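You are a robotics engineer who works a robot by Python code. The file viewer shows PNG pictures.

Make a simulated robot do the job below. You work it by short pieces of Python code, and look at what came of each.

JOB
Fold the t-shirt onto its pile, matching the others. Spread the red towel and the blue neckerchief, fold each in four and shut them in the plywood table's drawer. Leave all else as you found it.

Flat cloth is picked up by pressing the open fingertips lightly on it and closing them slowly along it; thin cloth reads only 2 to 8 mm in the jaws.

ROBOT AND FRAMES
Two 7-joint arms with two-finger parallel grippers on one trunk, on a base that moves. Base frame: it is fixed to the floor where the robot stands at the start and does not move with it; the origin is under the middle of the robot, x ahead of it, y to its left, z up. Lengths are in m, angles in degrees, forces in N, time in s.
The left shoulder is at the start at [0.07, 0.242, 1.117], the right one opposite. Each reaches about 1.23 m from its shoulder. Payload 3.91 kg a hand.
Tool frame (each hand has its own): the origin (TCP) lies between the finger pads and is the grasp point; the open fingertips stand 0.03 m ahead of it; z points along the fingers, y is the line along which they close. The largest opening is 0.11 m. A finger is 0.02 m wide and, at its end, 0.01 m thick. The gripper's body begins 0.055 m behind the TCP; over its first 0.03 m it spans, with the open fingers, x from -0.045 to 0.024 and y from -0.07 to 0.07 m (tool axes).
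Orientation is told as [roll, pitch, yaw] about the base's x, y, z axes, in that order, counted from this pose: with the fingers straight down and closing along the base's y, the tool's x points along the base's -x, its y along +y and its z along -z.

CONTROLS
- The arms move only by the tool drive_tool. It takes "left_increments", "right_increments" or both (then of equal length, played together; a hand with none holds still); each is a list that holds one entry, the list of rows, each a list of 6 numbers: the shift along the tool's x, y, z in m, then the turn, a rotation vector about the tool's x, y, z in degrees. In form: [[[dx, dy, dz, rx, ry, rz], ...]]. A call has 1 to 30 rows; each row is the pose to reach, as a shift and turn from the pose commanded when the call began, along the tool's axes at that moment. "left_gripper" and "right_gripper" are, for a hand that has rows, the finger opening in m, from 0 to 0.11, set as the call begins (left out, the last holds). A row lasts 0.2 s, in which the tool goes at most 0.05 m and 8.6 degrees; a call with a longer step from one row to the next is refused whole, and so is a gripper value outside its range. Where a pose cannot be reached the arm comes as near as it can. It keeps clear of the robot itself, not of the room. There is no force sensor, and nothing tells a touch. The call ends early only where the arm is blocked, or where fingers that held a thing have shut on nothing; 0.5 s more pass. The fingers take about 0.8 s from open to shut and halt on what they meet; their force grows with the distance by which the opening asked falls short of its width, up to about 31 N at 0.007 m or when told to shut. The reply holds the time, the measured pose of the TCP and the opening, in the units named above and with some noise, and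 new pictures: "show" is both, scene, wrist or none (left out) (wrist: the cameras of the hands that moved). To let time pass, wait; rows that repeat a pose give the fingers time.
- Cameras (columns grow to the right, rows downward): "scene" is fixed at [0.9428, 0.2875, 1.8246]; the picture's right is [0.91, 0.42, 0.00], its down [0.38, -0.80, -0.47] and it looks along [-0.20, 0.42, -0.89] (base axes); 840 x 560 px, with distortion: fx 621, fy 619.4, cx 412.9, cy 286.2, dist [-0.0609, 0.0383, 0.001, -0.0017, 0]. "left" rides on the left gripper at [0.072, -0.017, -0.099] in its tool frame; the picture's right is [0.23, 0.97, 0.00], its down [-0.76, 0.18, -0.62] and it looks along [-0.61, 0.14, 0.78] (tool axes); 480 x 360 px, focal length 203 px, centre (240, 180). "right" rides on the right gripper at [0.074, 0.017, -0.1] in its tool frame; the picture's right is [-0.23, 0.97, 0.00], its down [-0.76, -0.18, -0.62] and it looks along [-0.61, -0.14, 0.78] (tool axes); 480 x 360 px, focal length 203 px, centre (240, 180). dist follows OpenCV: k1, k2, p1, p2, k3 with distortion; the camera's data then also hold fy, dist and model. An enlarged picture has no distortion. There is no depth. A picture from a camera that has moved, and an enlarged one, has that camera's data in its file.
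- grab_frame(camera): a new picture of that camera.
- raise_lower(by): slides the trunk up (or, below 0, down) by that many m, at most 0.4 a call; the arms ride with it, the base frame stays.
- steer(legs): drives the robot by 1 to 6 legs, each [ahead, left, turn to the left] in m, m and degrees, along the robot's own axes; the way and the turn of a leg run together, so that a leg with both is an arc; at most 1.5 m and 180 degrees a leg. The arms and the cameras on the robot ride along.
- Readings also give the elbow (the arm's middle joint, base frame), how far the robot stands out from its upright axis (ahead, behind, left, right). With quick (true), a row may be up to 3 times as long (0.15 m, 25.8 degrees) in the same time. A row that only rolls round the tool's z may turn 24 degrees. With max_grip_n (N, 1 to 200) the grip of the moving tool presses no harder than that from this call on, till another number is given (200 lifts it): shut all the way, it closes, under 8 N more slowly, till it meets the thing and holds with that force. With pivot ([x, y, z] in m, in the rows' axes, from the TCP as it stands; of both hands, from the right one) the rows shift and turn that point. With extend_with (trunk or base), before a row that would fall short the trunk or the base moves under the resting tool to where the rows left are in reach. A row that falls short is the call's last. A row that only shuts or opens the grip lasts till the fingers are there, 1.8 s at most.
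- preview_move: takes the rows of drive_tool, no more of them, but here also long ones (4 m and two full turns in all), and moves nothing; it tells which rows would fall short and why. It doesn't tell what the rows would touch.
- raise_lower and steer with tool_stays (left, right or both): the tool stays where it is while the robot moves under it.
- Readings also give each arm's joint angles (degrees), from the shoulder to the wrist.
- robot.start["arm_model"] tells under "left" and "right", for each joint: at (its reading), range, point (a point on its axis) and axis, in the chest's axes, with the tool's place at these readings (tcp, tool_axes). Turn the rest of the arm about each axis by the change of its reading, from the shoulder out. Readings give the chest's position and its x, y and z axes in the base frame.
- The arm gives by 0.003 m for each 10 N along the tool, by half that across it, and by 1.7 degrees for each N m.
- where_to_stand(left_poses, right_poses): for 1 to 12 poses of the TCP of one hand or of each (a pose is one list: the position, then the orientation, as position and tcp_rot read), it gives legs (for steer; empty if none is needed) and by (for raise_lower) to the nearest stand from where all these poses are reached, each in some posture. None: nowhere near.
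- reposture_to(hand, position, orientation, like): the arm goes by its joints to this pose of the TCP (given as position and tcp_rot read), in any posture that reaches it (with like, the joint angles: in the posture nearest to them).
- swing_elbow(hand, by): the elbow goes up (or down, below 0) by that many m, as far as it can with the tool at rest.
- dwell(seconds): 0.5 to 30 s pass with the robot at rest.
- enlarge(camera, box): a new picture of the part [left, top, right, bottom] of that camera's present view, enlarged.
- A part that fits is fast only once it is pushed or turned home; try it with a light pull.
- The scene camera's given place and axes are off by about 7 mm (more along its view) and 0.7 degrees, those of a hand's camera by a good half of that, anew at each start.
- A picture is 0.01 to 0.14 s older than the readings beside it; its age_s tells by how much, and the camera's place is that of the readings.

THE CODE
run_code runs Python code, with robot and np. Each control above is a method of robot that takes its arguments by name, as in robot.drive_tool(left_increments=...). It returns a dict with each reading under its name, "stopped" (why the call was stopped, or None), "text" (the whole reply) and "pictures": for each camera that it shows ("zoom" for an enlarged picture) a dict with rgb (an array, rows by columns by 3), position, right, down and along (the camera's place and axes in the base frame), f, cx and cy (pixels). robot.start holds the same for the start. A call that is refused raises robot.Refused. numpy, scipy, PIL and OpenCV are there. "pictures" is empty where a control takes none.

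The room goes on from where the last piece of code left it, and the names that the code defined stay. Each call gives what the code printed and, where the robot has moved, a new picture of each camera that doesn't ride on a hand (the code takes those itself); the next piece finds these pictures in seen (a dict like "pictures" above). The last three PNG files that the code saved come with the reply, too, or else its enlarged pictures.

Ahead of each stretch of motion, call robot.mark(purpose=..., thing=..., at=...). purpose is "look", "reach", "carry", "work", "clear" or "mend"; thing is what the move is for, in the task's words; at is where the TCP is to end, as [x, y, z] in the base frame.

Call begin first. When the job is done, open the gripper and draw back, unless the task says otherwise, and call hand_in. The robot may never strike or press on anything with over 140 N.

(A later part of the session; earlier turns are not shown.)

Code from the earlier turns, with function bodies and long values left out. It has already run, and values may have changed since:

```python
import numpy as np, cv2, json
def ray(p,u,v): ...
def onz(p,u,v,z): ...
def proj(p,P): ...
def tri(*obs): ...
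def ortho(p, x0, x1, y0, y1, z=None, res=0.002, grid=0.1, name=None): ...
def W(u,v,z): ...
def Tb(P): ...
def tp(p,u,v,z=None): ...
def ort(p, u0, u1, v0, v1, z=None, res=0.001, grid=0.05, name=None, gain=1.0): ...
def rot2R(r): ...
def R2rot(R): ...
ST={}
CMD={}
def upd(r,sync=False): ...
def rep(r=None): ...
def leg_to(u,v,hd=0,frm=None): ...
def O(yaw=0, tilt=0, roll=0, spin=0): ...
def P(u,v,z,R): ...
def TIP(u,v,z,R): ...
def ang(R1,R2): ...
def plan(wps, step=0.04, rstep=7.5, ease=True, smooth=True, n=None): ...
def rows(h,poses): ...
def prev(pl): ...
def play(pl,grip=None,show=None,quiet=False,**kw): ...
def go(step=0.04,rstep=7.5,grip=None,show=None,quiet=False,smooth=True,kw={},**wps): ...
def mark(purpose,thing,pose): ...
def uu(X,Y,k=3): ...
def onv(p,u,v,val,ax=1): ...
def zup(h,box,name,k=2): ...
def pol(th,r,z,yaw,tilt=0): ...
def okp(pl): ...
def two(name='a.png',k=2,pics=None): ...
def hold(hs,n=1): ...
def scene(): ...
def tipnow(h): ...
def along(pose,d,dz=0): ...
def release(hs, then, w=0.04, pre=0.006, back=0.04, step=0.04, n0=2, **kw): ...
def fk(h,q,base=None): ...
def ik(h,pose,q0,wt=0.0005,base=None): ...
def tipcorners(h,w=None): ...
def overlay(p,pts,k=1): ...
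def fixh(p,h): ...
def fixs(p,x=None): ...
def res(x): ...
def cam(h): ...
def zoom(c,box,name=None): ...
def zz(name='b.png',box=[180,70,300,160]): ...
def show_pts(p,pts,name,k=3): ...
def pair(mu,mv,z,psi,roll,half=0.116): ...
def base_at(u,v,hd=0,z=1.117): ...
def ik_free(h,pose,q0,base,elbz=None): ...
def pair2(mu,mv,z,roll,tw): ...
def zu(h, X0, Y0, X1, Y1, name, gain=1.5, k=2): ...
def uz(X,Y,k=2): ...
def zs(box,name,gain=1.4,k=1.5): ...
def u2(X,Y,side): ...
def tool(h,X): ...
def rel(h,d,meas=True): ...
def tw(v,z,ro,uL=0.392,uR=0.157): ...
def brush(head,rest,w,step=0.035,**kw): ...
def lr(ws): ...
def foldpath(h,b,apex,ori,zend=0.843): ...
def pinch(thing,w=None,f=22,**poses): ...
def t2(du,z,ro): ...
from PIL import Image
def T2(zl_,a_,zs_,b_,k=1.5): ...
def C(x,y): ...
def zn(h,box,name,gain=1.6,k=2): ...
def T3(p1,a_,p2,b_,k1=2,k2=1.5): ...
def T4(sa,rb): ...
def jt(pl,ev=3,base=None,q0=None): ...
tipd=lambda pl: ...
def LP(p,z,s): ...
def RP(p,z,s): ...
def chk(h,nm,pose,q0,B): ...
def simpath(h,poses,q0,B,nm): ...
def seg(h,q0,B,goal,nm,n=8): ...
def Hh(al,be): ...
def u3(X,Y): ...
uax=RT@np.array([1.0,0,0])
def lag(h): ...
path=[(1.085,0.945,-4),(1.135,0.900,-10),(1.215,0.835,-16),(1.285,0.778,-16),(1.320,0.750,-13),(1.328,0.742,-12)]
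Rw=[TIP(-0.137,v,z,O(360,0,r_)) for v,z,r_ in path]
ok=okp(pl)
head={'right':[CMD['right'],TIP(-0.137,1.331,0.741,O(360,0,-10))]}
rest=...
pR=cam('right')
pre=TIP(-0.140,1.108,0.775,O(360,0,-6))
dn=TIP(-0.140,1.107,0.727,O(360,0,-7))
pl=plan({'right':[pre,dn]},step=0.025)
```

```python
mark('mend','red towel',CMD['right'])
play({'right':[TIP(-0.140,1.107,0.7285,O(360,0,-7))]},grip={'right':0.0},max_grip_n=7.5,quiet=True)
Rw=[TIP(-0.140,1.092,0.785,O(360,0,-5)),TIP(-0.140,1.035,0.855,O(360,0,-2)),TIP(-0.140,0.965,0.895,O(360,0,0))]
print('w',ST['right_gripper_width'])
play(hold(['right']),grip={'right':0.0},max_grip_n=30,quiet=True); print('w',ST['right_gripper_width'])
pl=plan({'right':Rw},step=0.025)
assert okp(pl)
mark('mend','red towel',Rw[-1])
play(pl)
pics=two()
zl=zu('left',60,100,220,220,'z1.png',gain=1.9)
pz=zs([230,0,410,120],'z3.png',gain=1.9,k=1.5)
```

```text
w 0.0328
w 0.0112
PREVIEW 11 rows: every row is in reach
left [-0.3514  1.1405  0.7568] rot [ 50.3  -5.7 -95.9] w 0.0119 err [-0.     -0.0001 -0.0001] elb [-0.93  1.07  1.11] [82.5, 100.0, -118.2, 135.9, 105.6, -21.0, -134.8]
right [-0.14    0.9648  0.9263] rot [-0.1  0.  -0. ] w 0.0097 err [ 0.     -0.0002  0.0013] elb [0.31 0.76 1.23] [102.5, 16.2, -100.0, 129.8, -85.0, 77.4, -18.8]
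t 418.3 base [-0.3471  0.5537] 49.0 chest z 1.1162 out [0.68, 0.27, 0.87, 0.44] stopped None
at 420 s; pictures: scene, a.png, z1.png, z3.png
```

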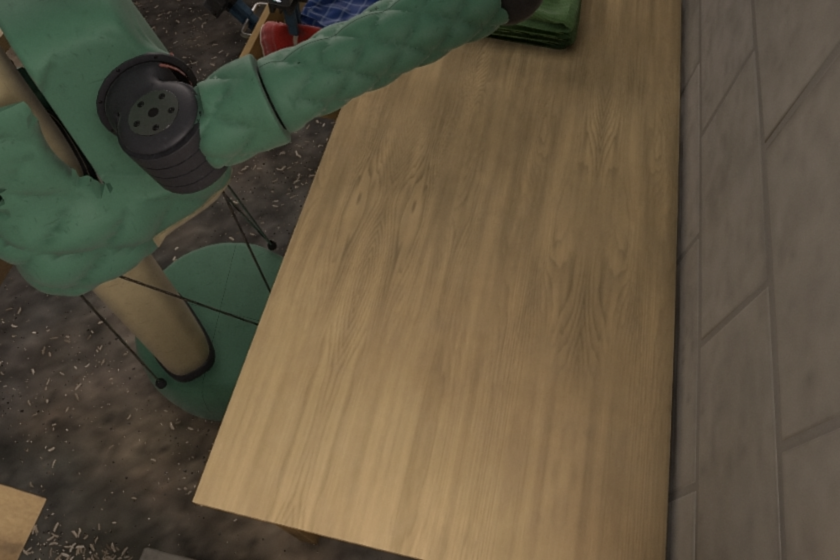

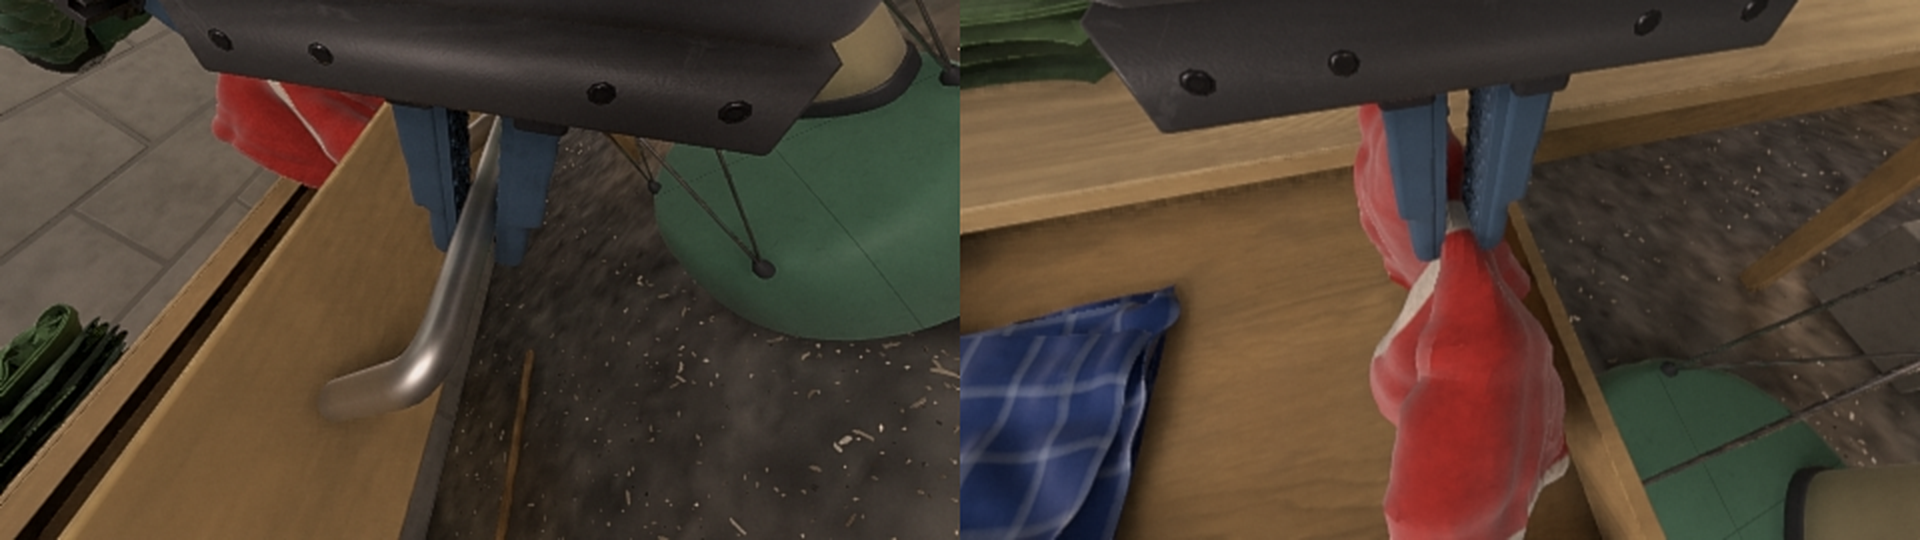

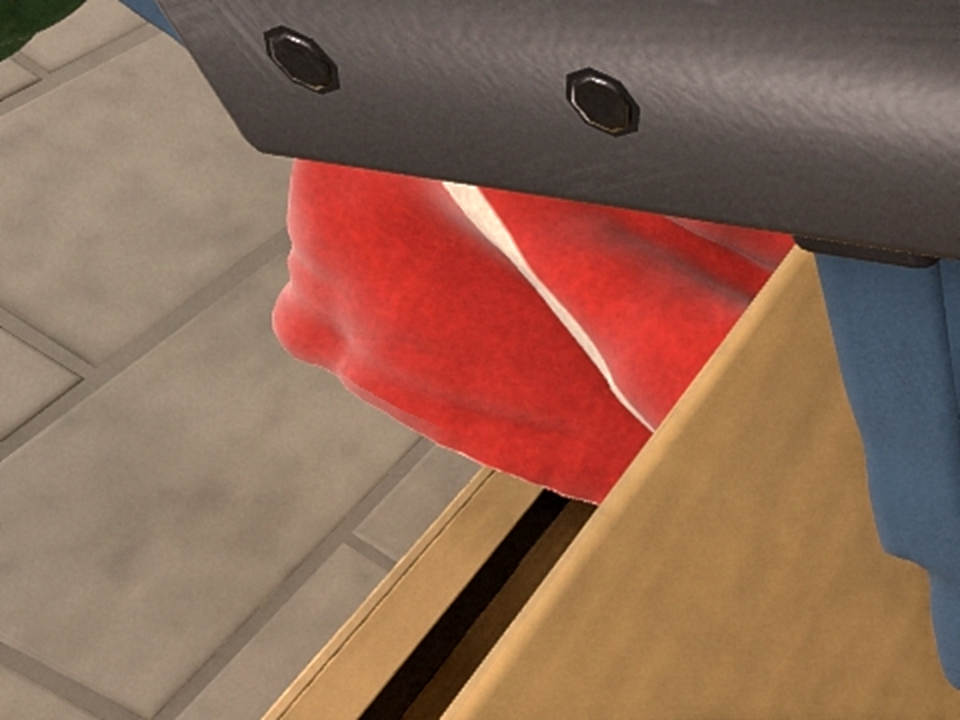

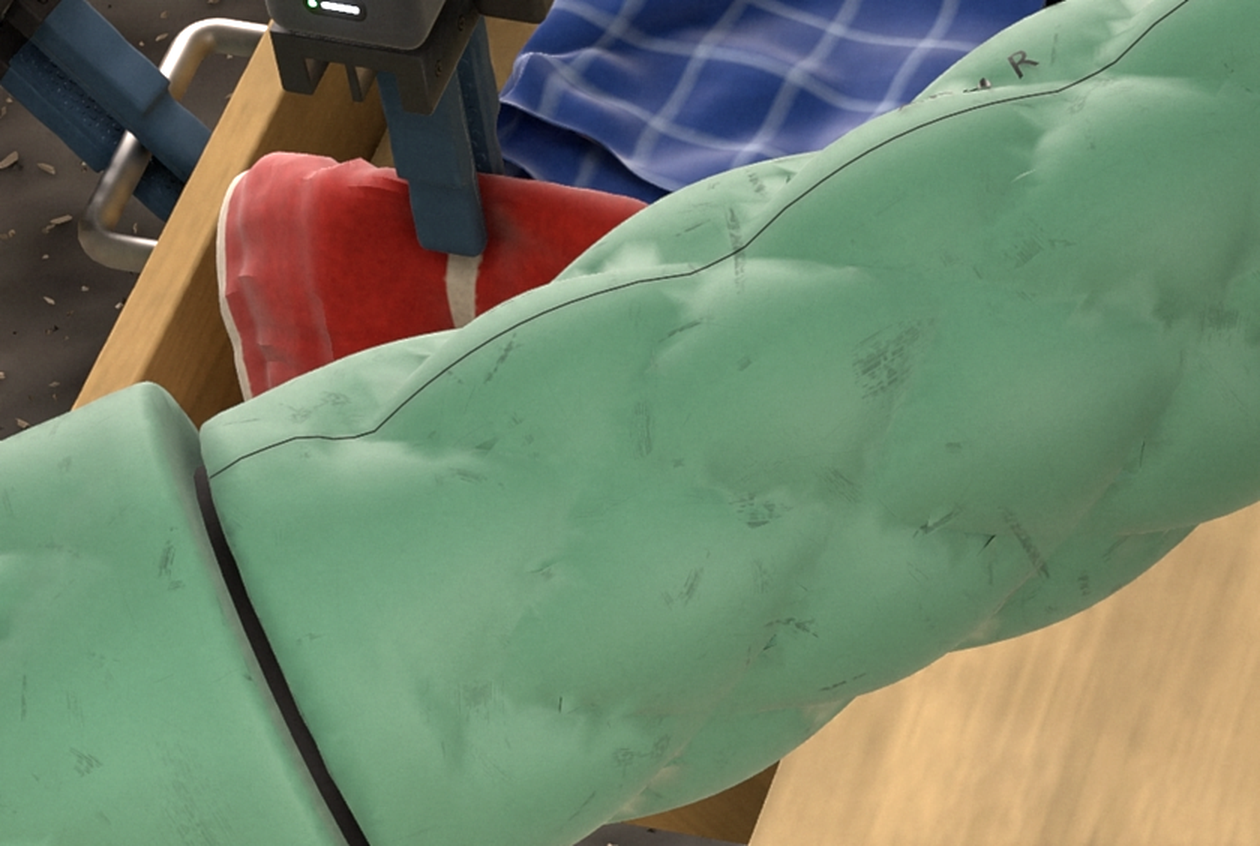

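```python
zr=zu('right',150,130,370,360,'z2.png',gain=1.9,k=3)
pR=cam('right')
for z in (0.77,0.80): print(z,'ridge',np.round(tp(pR,*u2(1371,368,'r'),z),3),'far left',np.round(tp(pR,*u2(1355,180,'r'),z),3),'valley',np.round(tp(pR,*u2(1402,290,'r'),z),3),'right',np.round(tp(pR,*u2(1568,470,'r'),z),3),np.round(tp(pR,*u2(1530,285,'r'),z),3))
print([np.round(onv(zl,*uz(*px),0.99),3) for px in [(460,185),(610,385),(655,430),(275,320),(600,503)]])
```

```text
0.77 ridge [-0.146  1.013  0.77 ] far left [-0.004  1.01   0.77 ] valley [-0.103  0.988  0.77 ] right [-0.217  0.921  0.77 ] [-0.118  0.905  0.77 ]
0.8 ridge [-0.154  1.01   0.8  ] far left [-0.029  1.007  0.8  ] valley [-0.116  0.987  0.8  ] right [-0.216  0.928  0.8  ] [-0.13   0.914  0.8  ]
[array([-0.157,  0.99 ,  0.857]), array([-0.128,  0.99 ,  0.797]), array([-0.123,  0.99 ,  0.779]), array([-0.056,  0.99 ,  0.883]), array([-0.075,  0.99 ,  0.775])]
at 420 s; pictures: z2.png
```

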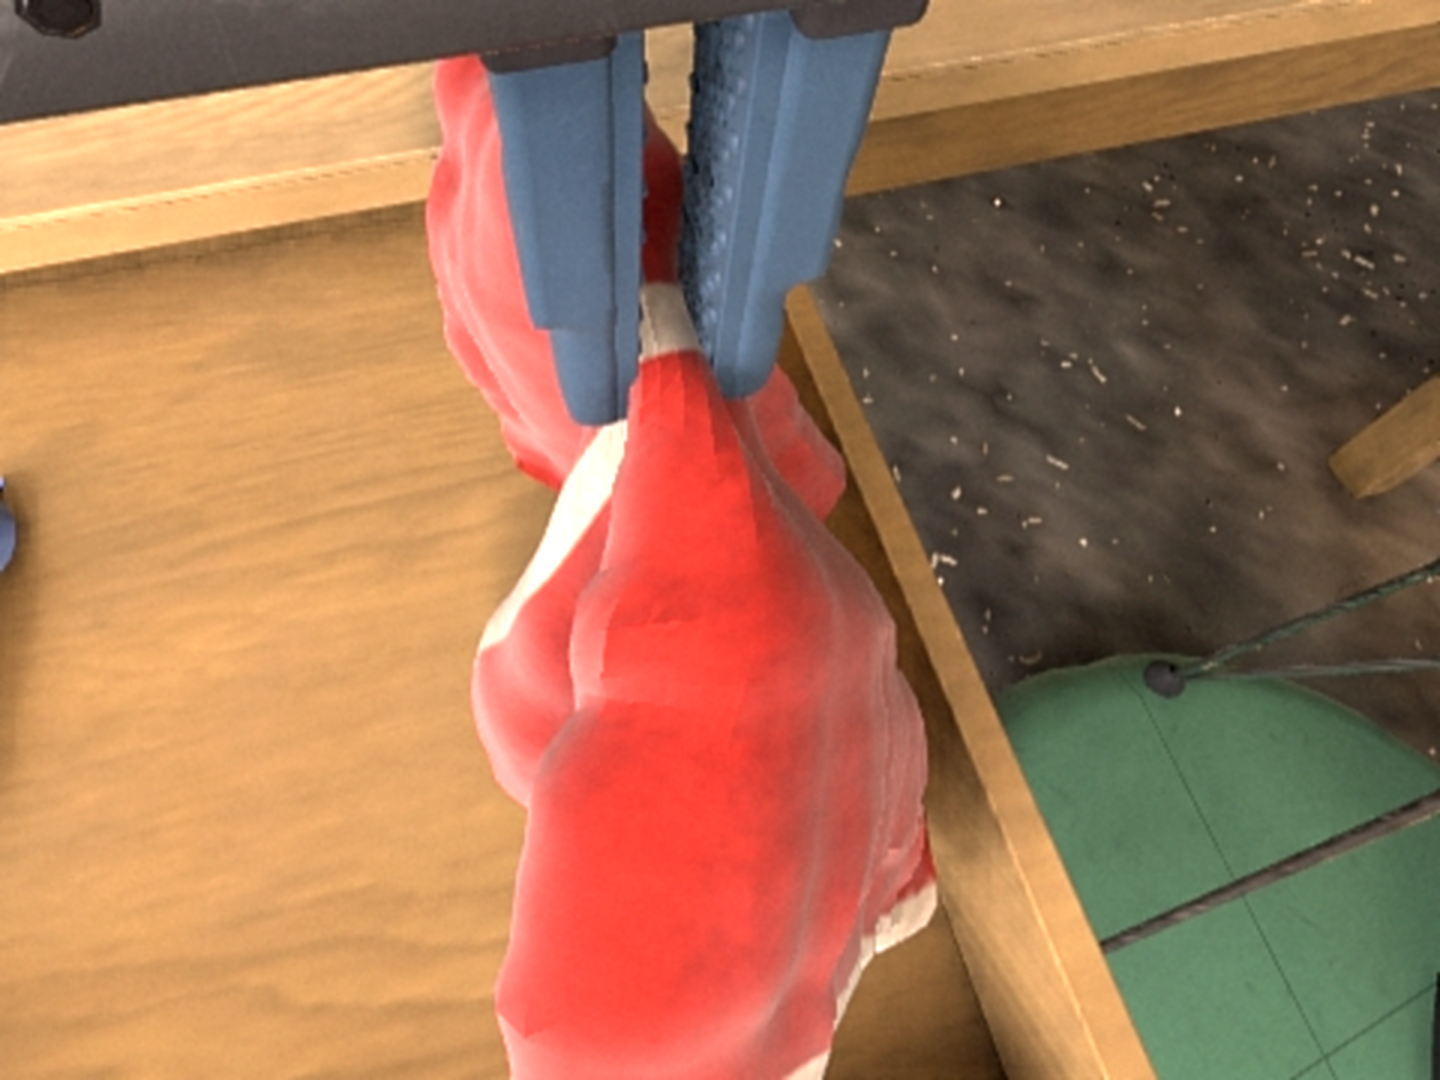

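```python
path=[(0.975,0.868,-2),(1.012,0.850,-6),(1.060,0.832,-12),(1.100,0.795,-16),(1.118,0.760,-15),(1.121,0.746,-14)]
Rw=[TIP(-0.140,v,z,O(360,0,r_)) for v,z,r_ in path]
pl=plan({'right':Rw},step=0.02)
assert okp(pl)
mark('mend','red towel',Rw[-1])
play(pl)
pR=cam('right');Image.fromarray(np.clip(np.rot90(pR['rgb'],2)*1.8,0,255).astype(np.uint8)).resize((1440,1080),Image.LANCZOS).save('r.png')
pz=zs([230,0,410,120],'z3.png',gain=1.9,k=1.5)
```

```text
PREVIEW 13 rows: every row is in reach
left [-0.3514  1.1405  0.7568] rot [ 50.2  -5.7 -95.9] w 0.0119 err [-0.     -0.0001 -0.0001] elb [-0.93  1.07  1.11] [82.4, 100.1, -118.0, 136.1, 104.7, -21.1, -133.9]
right [-0.1401  1.128   0.7758] rot [-14.   -0.1  -0.1] w 0.0097 err [-0.0001 -0.0003  0.0007] elb [0.23 0.86 1.11] [91.0, 2.8, -107.3, 98.8, -80.6, 80.9, -37.1]
t 423.4 base [-0.347   0.5536] 49.0 chest z 1.1155 out [0.7, 0.27, 0.87, 0.32] stopped None
at 423 s; pictures: scene, r.png, z3.png
```

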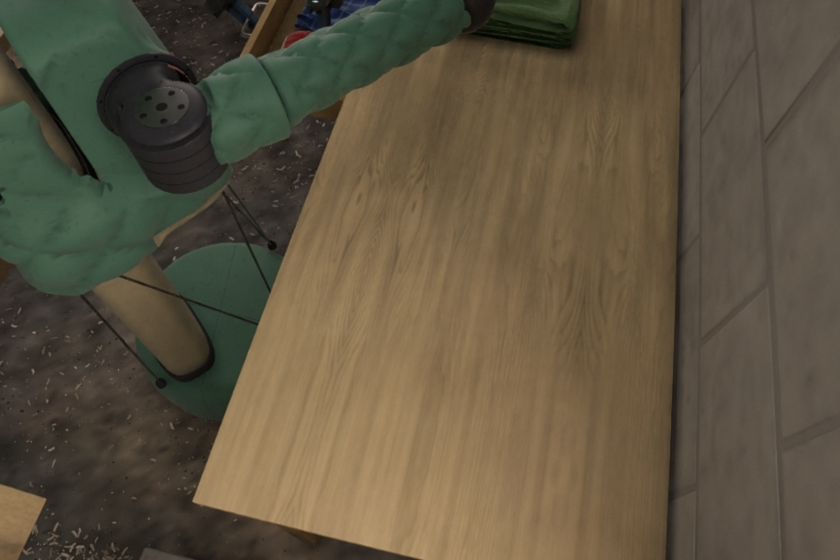

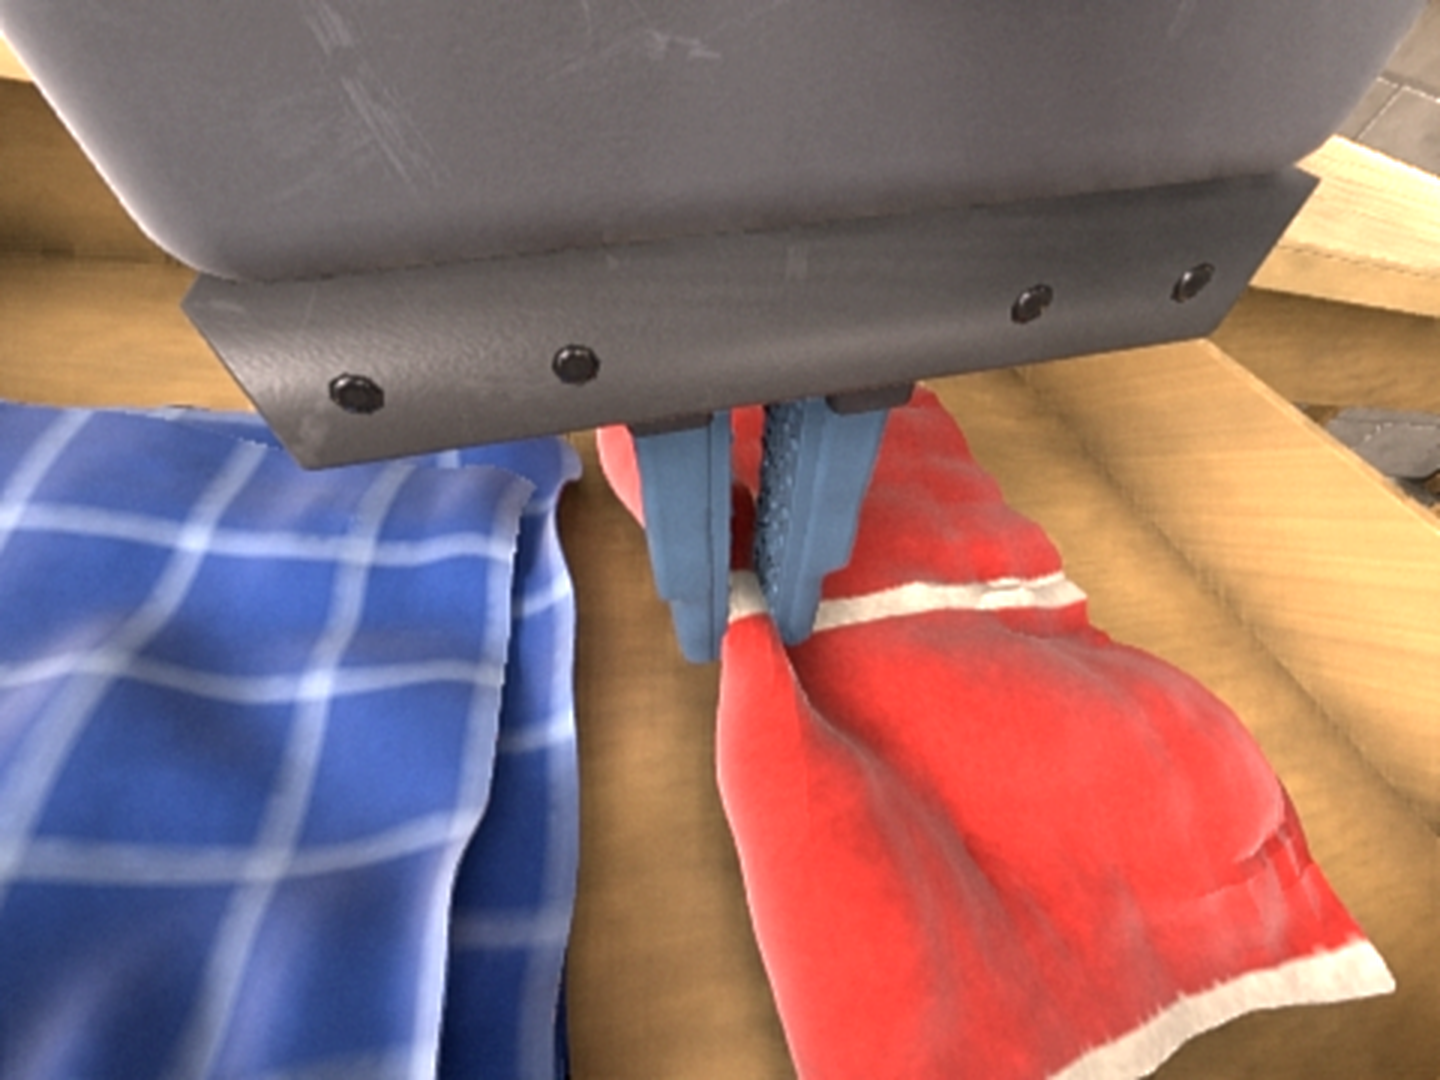

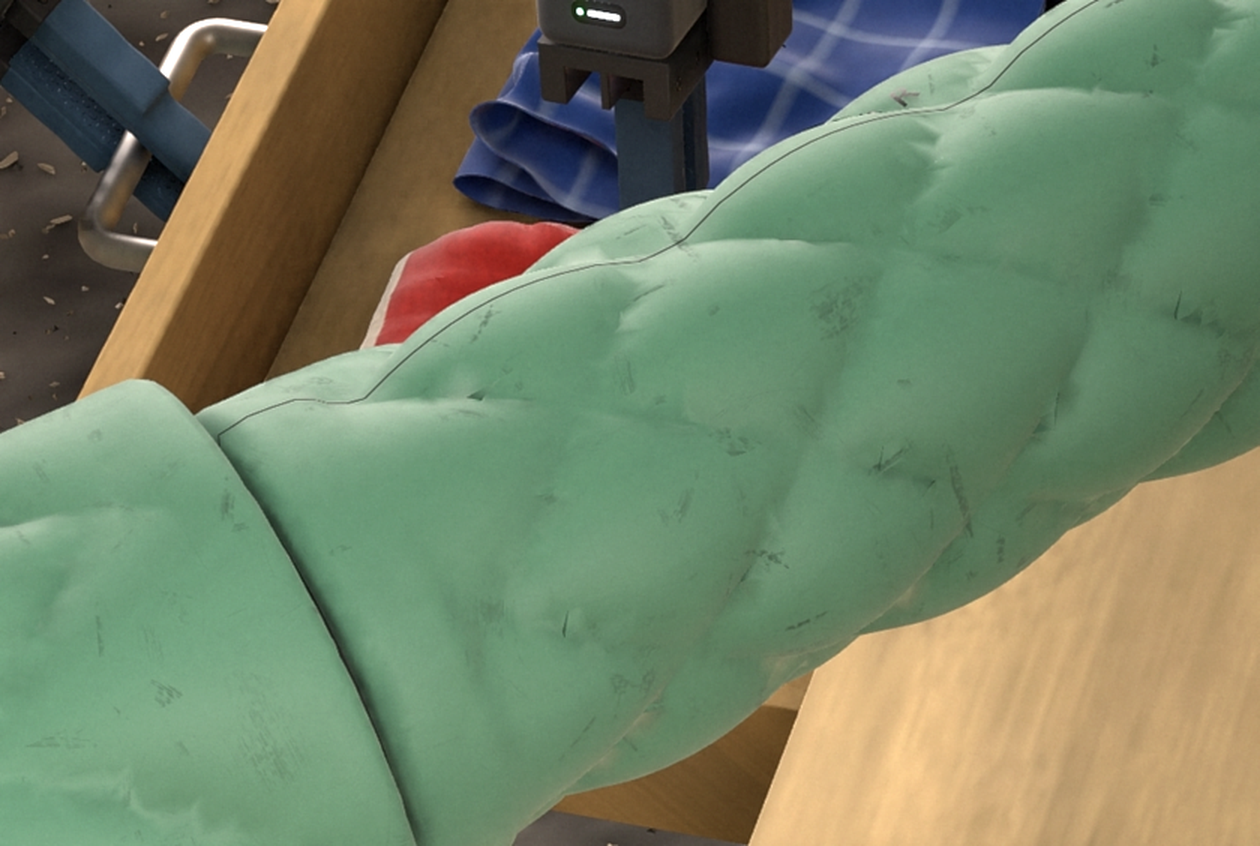

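```python
head={'right':[CMD['right'],TIP(-0.140,1.122,0.746,O(360,0,-11))]}
rest={'right':[TIP(-0.140,1.128,0.775,O(360,0,-4)),TIP(-0.135,1.115,0.86,O(360,0,0)),TIP(0.02,1.0,0.97,O(345)),TIP(0.27,0.80,1.02,O(315))]}
mark('clear','red towel',rest['right'][-1])
brush(head,rest,{'right':0.034},step=0.04)
pz=zs([245,0,385,110],'z3.png',gain=1.9,k=1.8)
ort(pz,-0.30,0.0,0.92,1.27,z=0.74,res=0.0004,grid=0.025,name='o.png',gain=1.7)
```

```text
PREVIEW 20 rows: every row is in reach
left [-0.3514  1.1405  0.7568] rot [ 50.3  -5.7 -95.9] w 0.0119 err [-0.     -0.0001 -0.0001] elb [-0.93  1.07  1.11] [82.7, 100.1, -118.4, 135.6, 106.5, -21.2, -135.7]
right [0.2696 0.7994 1.0508] rot [  0.1  -0.1 -44.9] w 0.0336 err [-0.0004 -0.0006  0.0008] elb [0.4  0.31 1.21] [113.1, 66.1, -100.5, 127.0, -76.5, 92.8, -25.5]
t 428.2 base [-0.3471  0.5537] 49.0 chest z 1.1154 out [0.65, 0.27, 0.87, 0.8] stopped None
at 428 s; pictures: scene, z3.png, o.png
```

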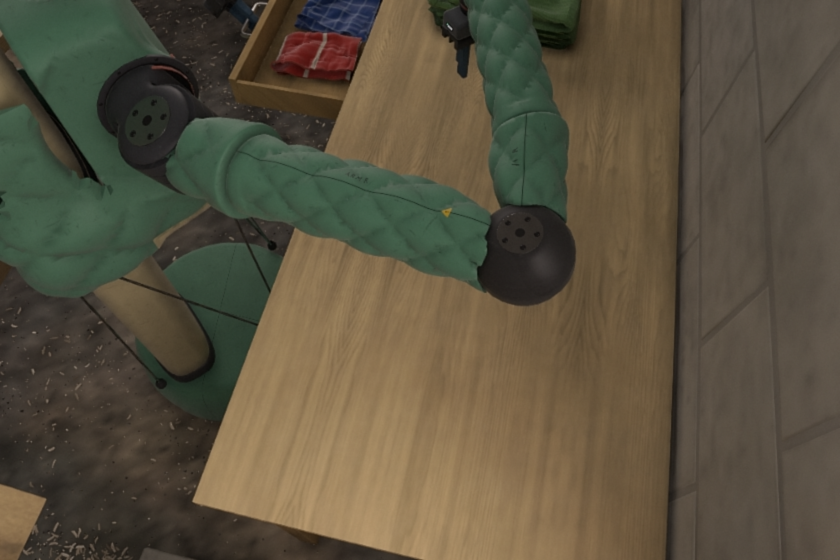

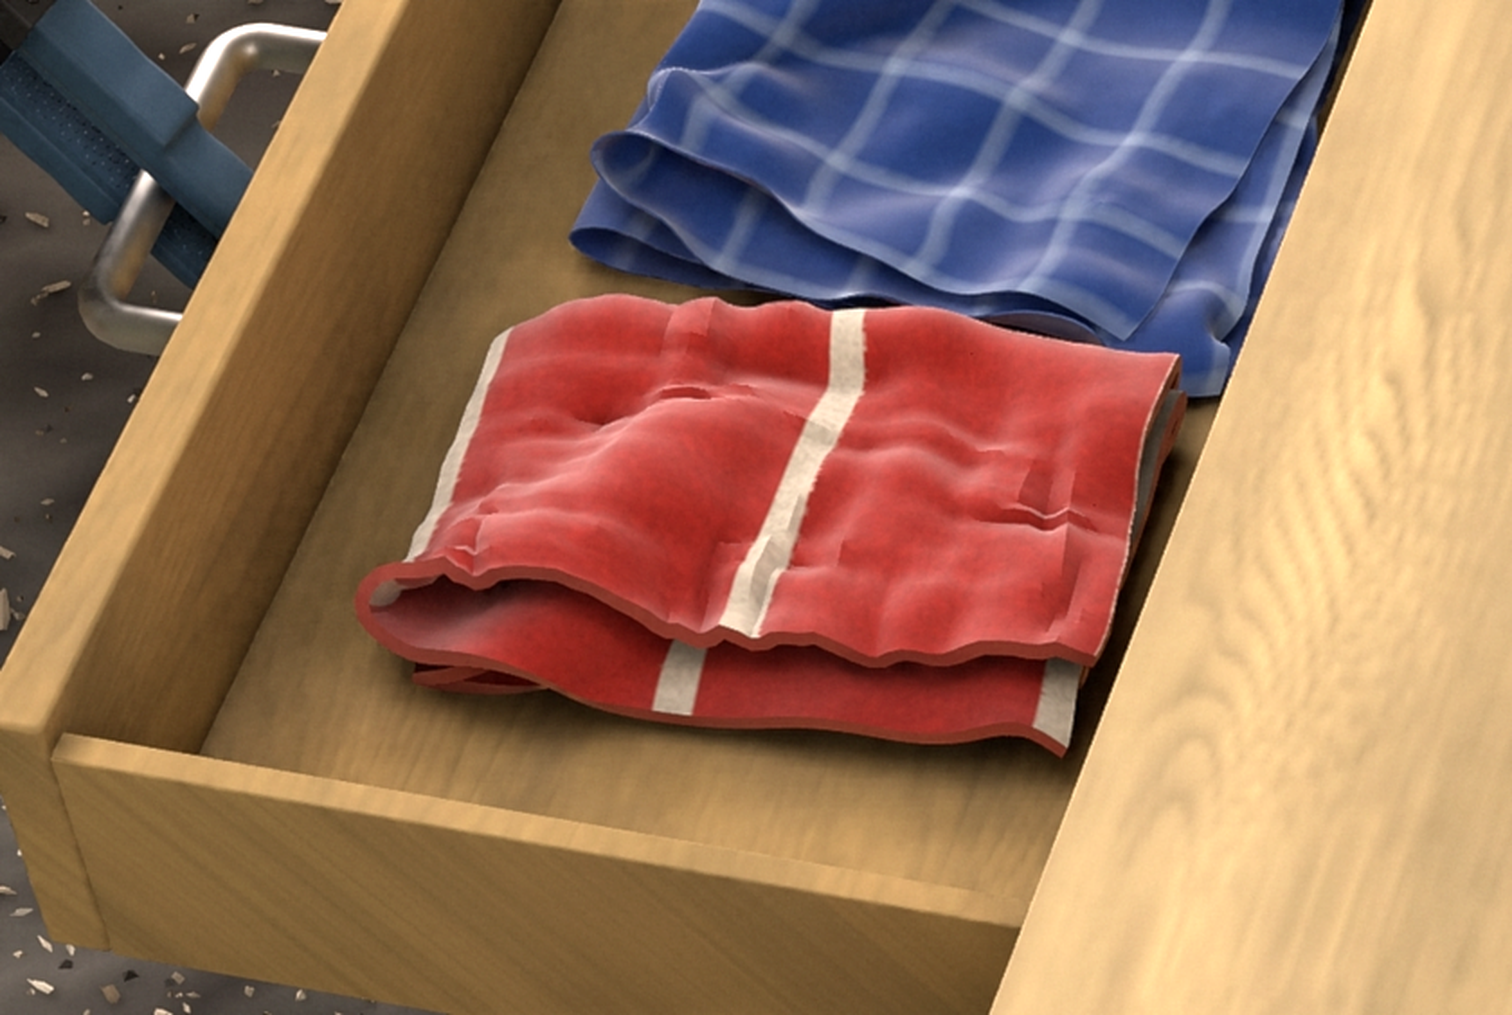

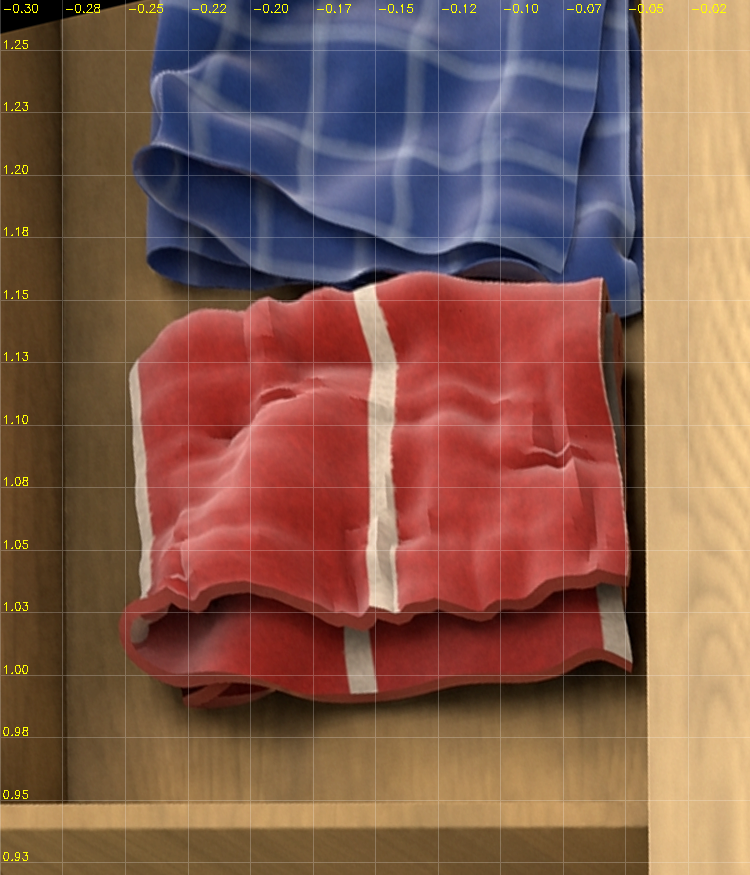

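```python
p0,R0=CMD['left']; t0=Tb(p0); print(t0)
def HL(u): return (W(u,1.1408,t0[2]),R0)
pl=plan({'left':[HL(-0.045)]},step=0.03)
pl['left']+= [HL(-0.037),HL(-0.032),HL(-0.0295)]
ok=okp(pl); jt(pl,3)
if ok:
    mark('work','drawer',HL(-0.0295))
    play(pl); print('lag',lag('left'))
    pL=cam('left');Image.fromarray(np.clip(np.rot90(pL['rgb'],2)*1.8,0,255).astype(np.uint8)).resize((1440,1080),Image.LANCZOS).save('l.png')
```

```text
[-0.3514  1.1406  0.7569]
PREVIEW 15 rows: every row is in reach
left 2 [  83.   90. -118.  133.   95.  -17. -118.] 0.0 [-0.87  1.13  1.1 ]
left 5 [  82.   79. -115.  131.   74.  -17.  -91.] 0.0 [-0.79  1.2   1.09]
left 8 [  78.   69. -108.  127.   62.  -19.  -75.] 0.0 [-0.71  1.24  1.07]
left 11 [  77.   62. -105.  123.   59.  -22.  -69.] 0.0 [-0.65  1.26  1.05]
left 14 [  76.   60. -104.  122.   58.  -22.  -68.] 0.0 [-0.63  1.27  1.04]
left [-0.0315  1.143   0.7566] rot [ 50.   -5.5 -95.6] w 0.0119 err [-0.002   0.0022 -0.0003] elb [-0.64  1.28  1.04] [76.1, 60.7, -103.1, 124.2, 54.0, -24.2, -63.8]
right [0.27   0.7995 1.0506] rot [  0.1  -0.1 -44.9] w 0.0336 err [-0.     -0.0005  0.0006] elb [0.4  0.31 1.21] [113.2, 66.3, -100.5, 127.4, -76.6, 92.8, -25.2]
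t 431.5 base [-0.347   0.5536] 49.0 chest z 1.1168 out [0.68, 0.27, 0.78, 0.81] stopped None
lag -0.0019741615503947397
at 432 s; pictures: scene, l.png
```

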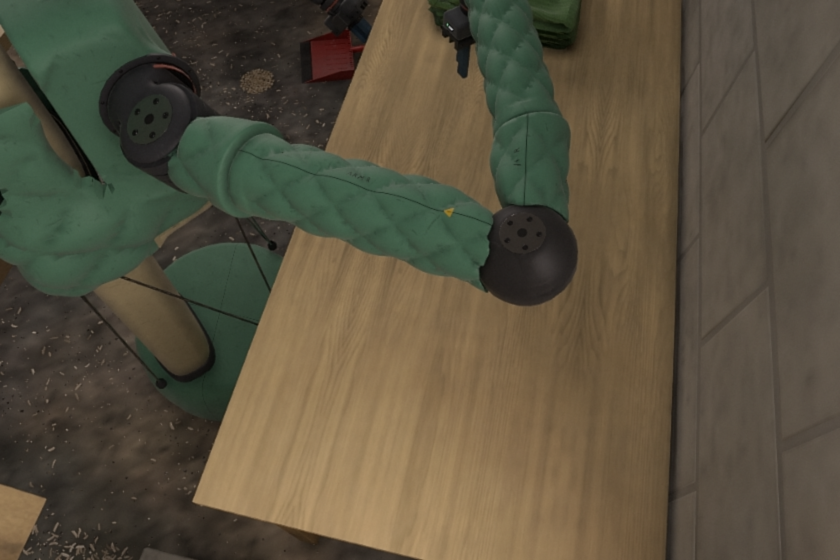

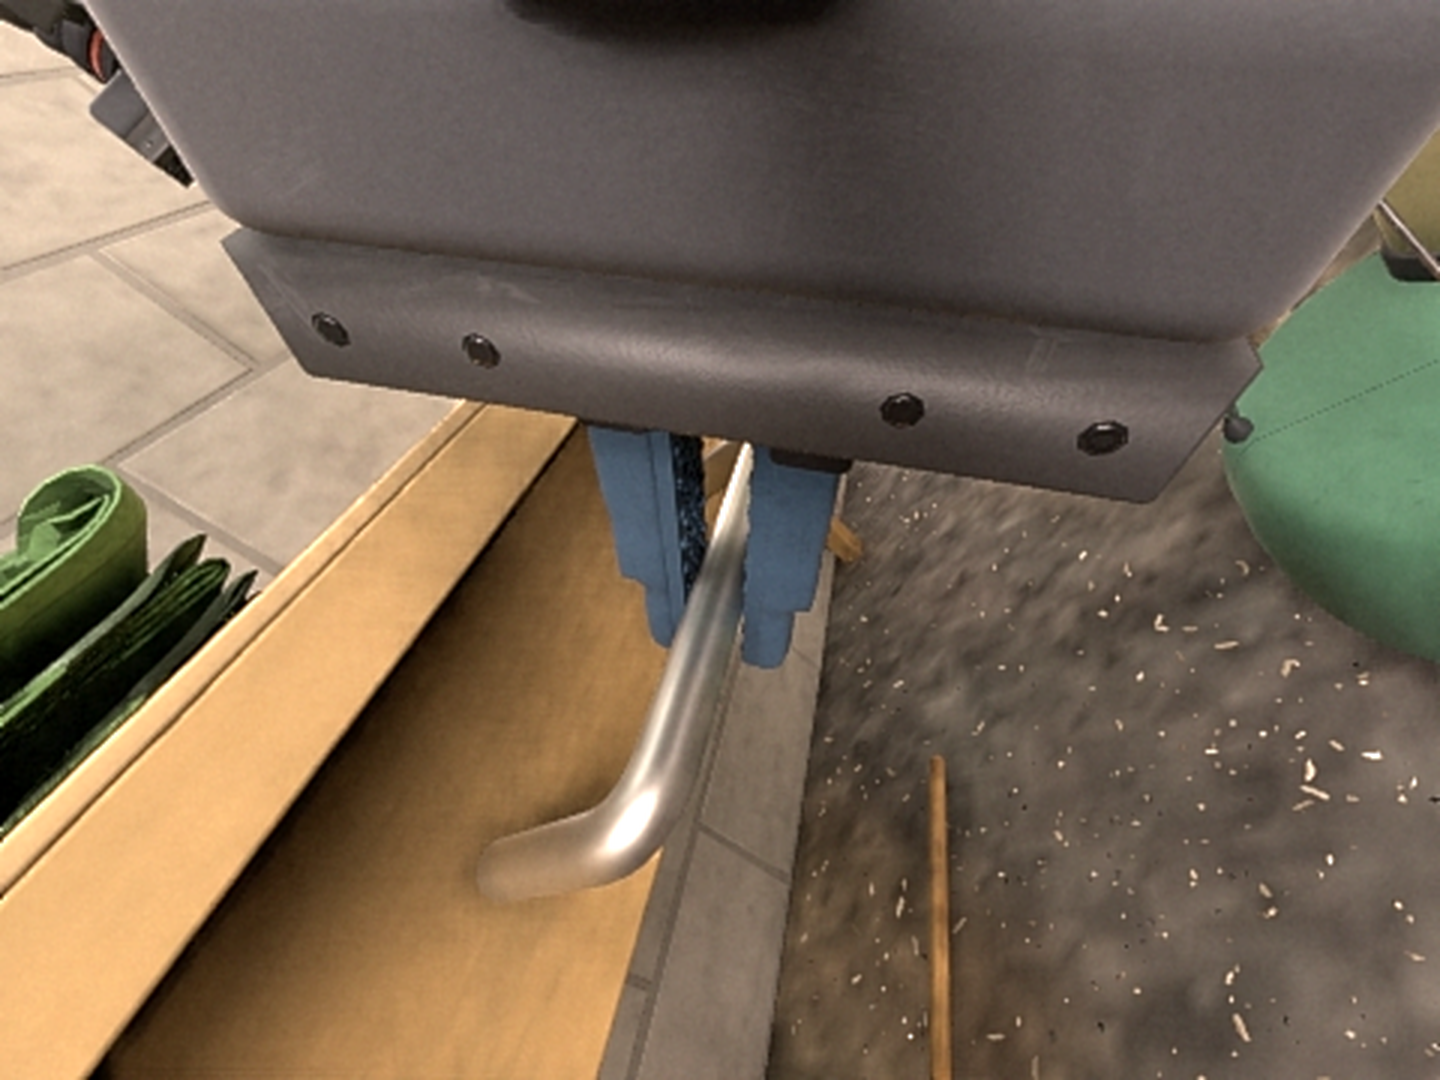

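```python
u0=Tb(np.array(ST['left_position']))[0]
mark('work','drawer',HL(-0.026))
play({'left':[HL(-0.026)]},quiet=True); u1=Tb(np.array(ST['left_position']))[0]; print(u0,u1,'lag',lag('left'))
```

```text
-0.031474161550394786 -0.031474161550394786 lag -0.005474161550394773
at 432 s; pictures: scene
```

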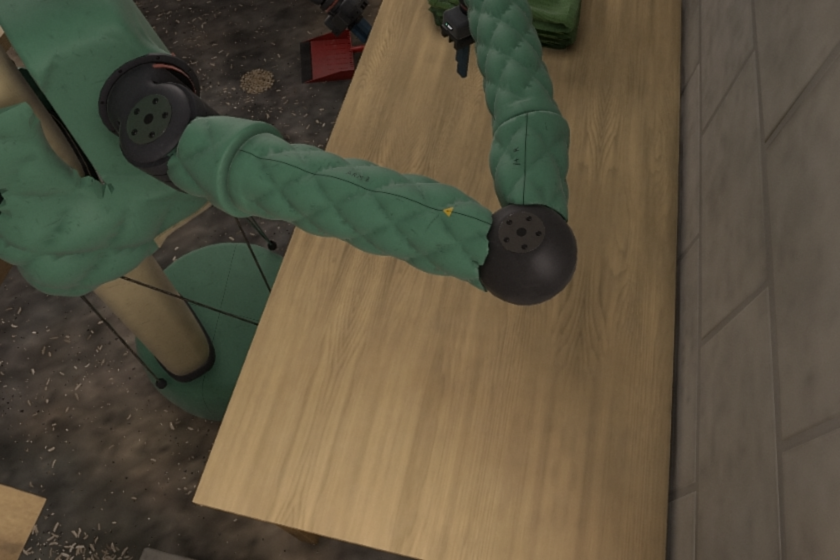

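```python
pm=np.array(ST['left_position']); R0=CMD['left'][1]
back=(pm-0.08*R0[:,2],R0)
mark('clear','drawer',back)
brush({'left':[(pm+0.001*uax,R0),(pm,R0)]},{'left':[back]},{'left':0.034},step=0.03)
pL=cam('left');Image.fromarray(np.clip(np.rot90(pL['rgb'],2)*1.8,0,255).astype(np.uint8)).resize((1440,1080),Image.LANCZOS).save('l.png')
```

```text
PREVIEW 6 rows: every row is in reach
left [-0.092   1.1532  0.8081] rot [ 50.3  -5.5 -95.9] w 0.0339 err [ 0.0001 -0.001   0.0005] elb [-0.71  1.26  1.08] [84.2, 69.1, -107.7, 129.6, 65.6, -23.3, -73.9]
right [0.2703 0.7987 1.0505] rot [  0.1  -0.1 -44.9] w 0.0336 err [ 0.0003 -0.0013  0.0005] elb [0.4  0.31 1.21] [113.2, 66.2, -100.5, 127.3, -76.6, 92.8, -25.3]
t 433.6 base [-0.347   0.5536] 49.0 chest z 1.1166 out [0.65, 0.27, 0.82, 0.81] stopped None
at 434 s; pictures: scene, l.png
```

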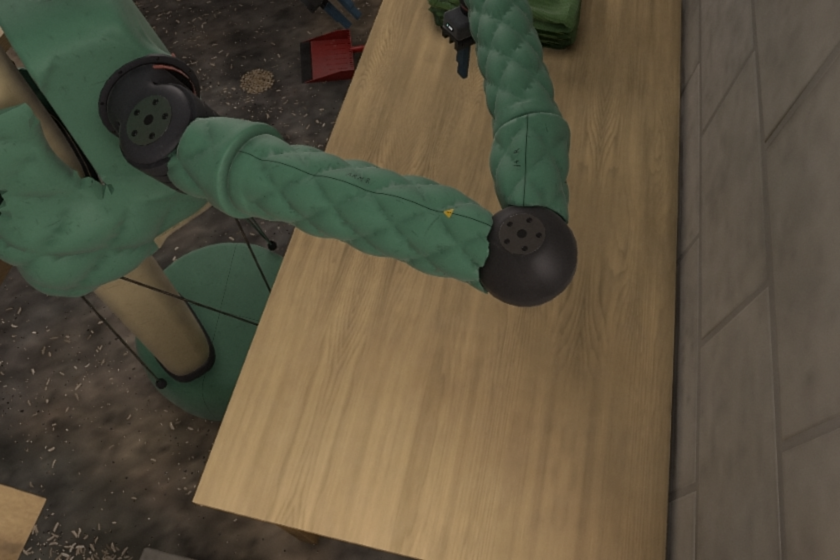

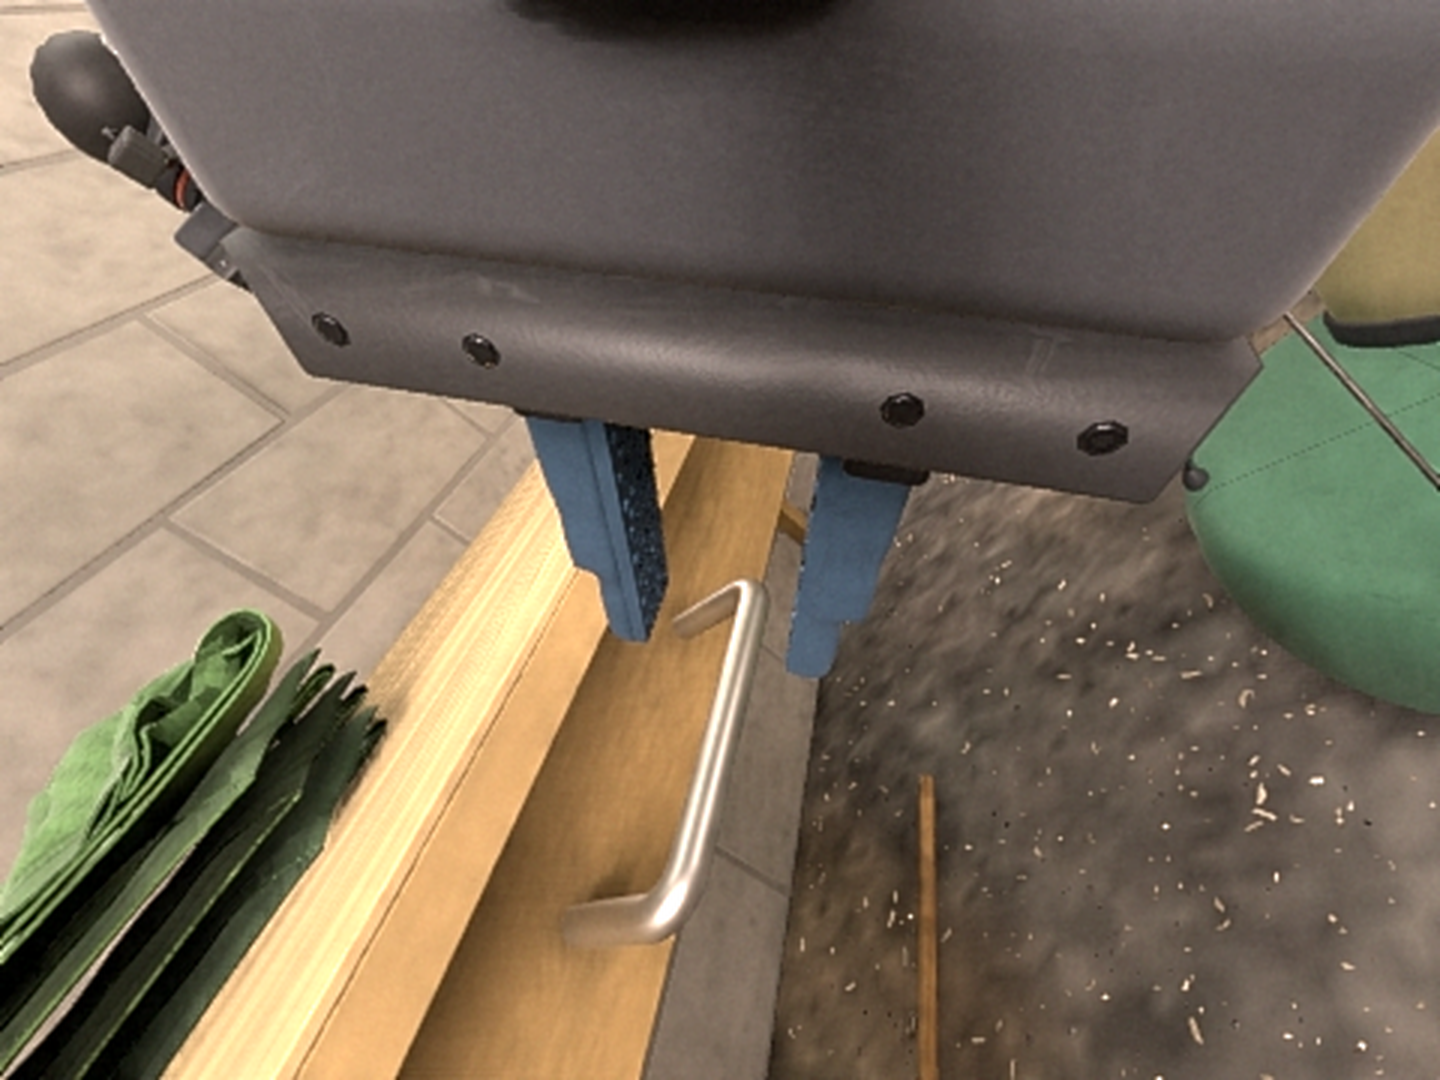

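```python
Lw=[P(-0.125,1.18,0.93,O(-65,-4,32)),P(-0.09,1.22,1.08,O(-30,8,12)),TIP(0.0,1.25,1.15,O(0,18))]
plL=plan({'left':Lw},step=0.04)['left']
pl={'left':plL,'right':[CMD['right']]*len(plL)}
ok=okp(pl)
if ok:
    mark('clear','drawer',Lw[-1])
    play(pl,grip=0.10)
    pL=cam('left');Image.fromarray(np.clip(np.rot90(pL['rgb'],2)*1.5,0,255).astype(np.uint8)).resize((1440,1080),Image.LANCZOS).save('l.png')
    zl=zu('left',150,135,350,285,'z1.png',gain=1.9,k=3)
```

```text
PREVIEW 16 rows: every row is in reach
left [-0.009   1.2495  1.1785] rot [  0.3 -18.1  -0.1] w 0.1004 err [ 0.0002 -0.0005 -0.    ] elb [-0.56  1.29  1.24] [109.0, 51.1, -86.5, 107.7, 103.6, -85.4, 9.4]
right [0.2705 0.7994 1.0499] rot [  0.   -0.1 -44.9] w 0.1001 err [ 0.0005 -0.0006 -0.0001] elb [0.4  0.31 1.21] [113.3, 66.2, -100.5, 127.4, -76.4, 92.9, -25.2]
t 437.9 base [-0.347   0.5536] 49.0 chest z 1.1161 out [0.8, 0.27, 0.72, 0.81] stopped None
at 438 s; pictures: scene, l.png, z1.png
```

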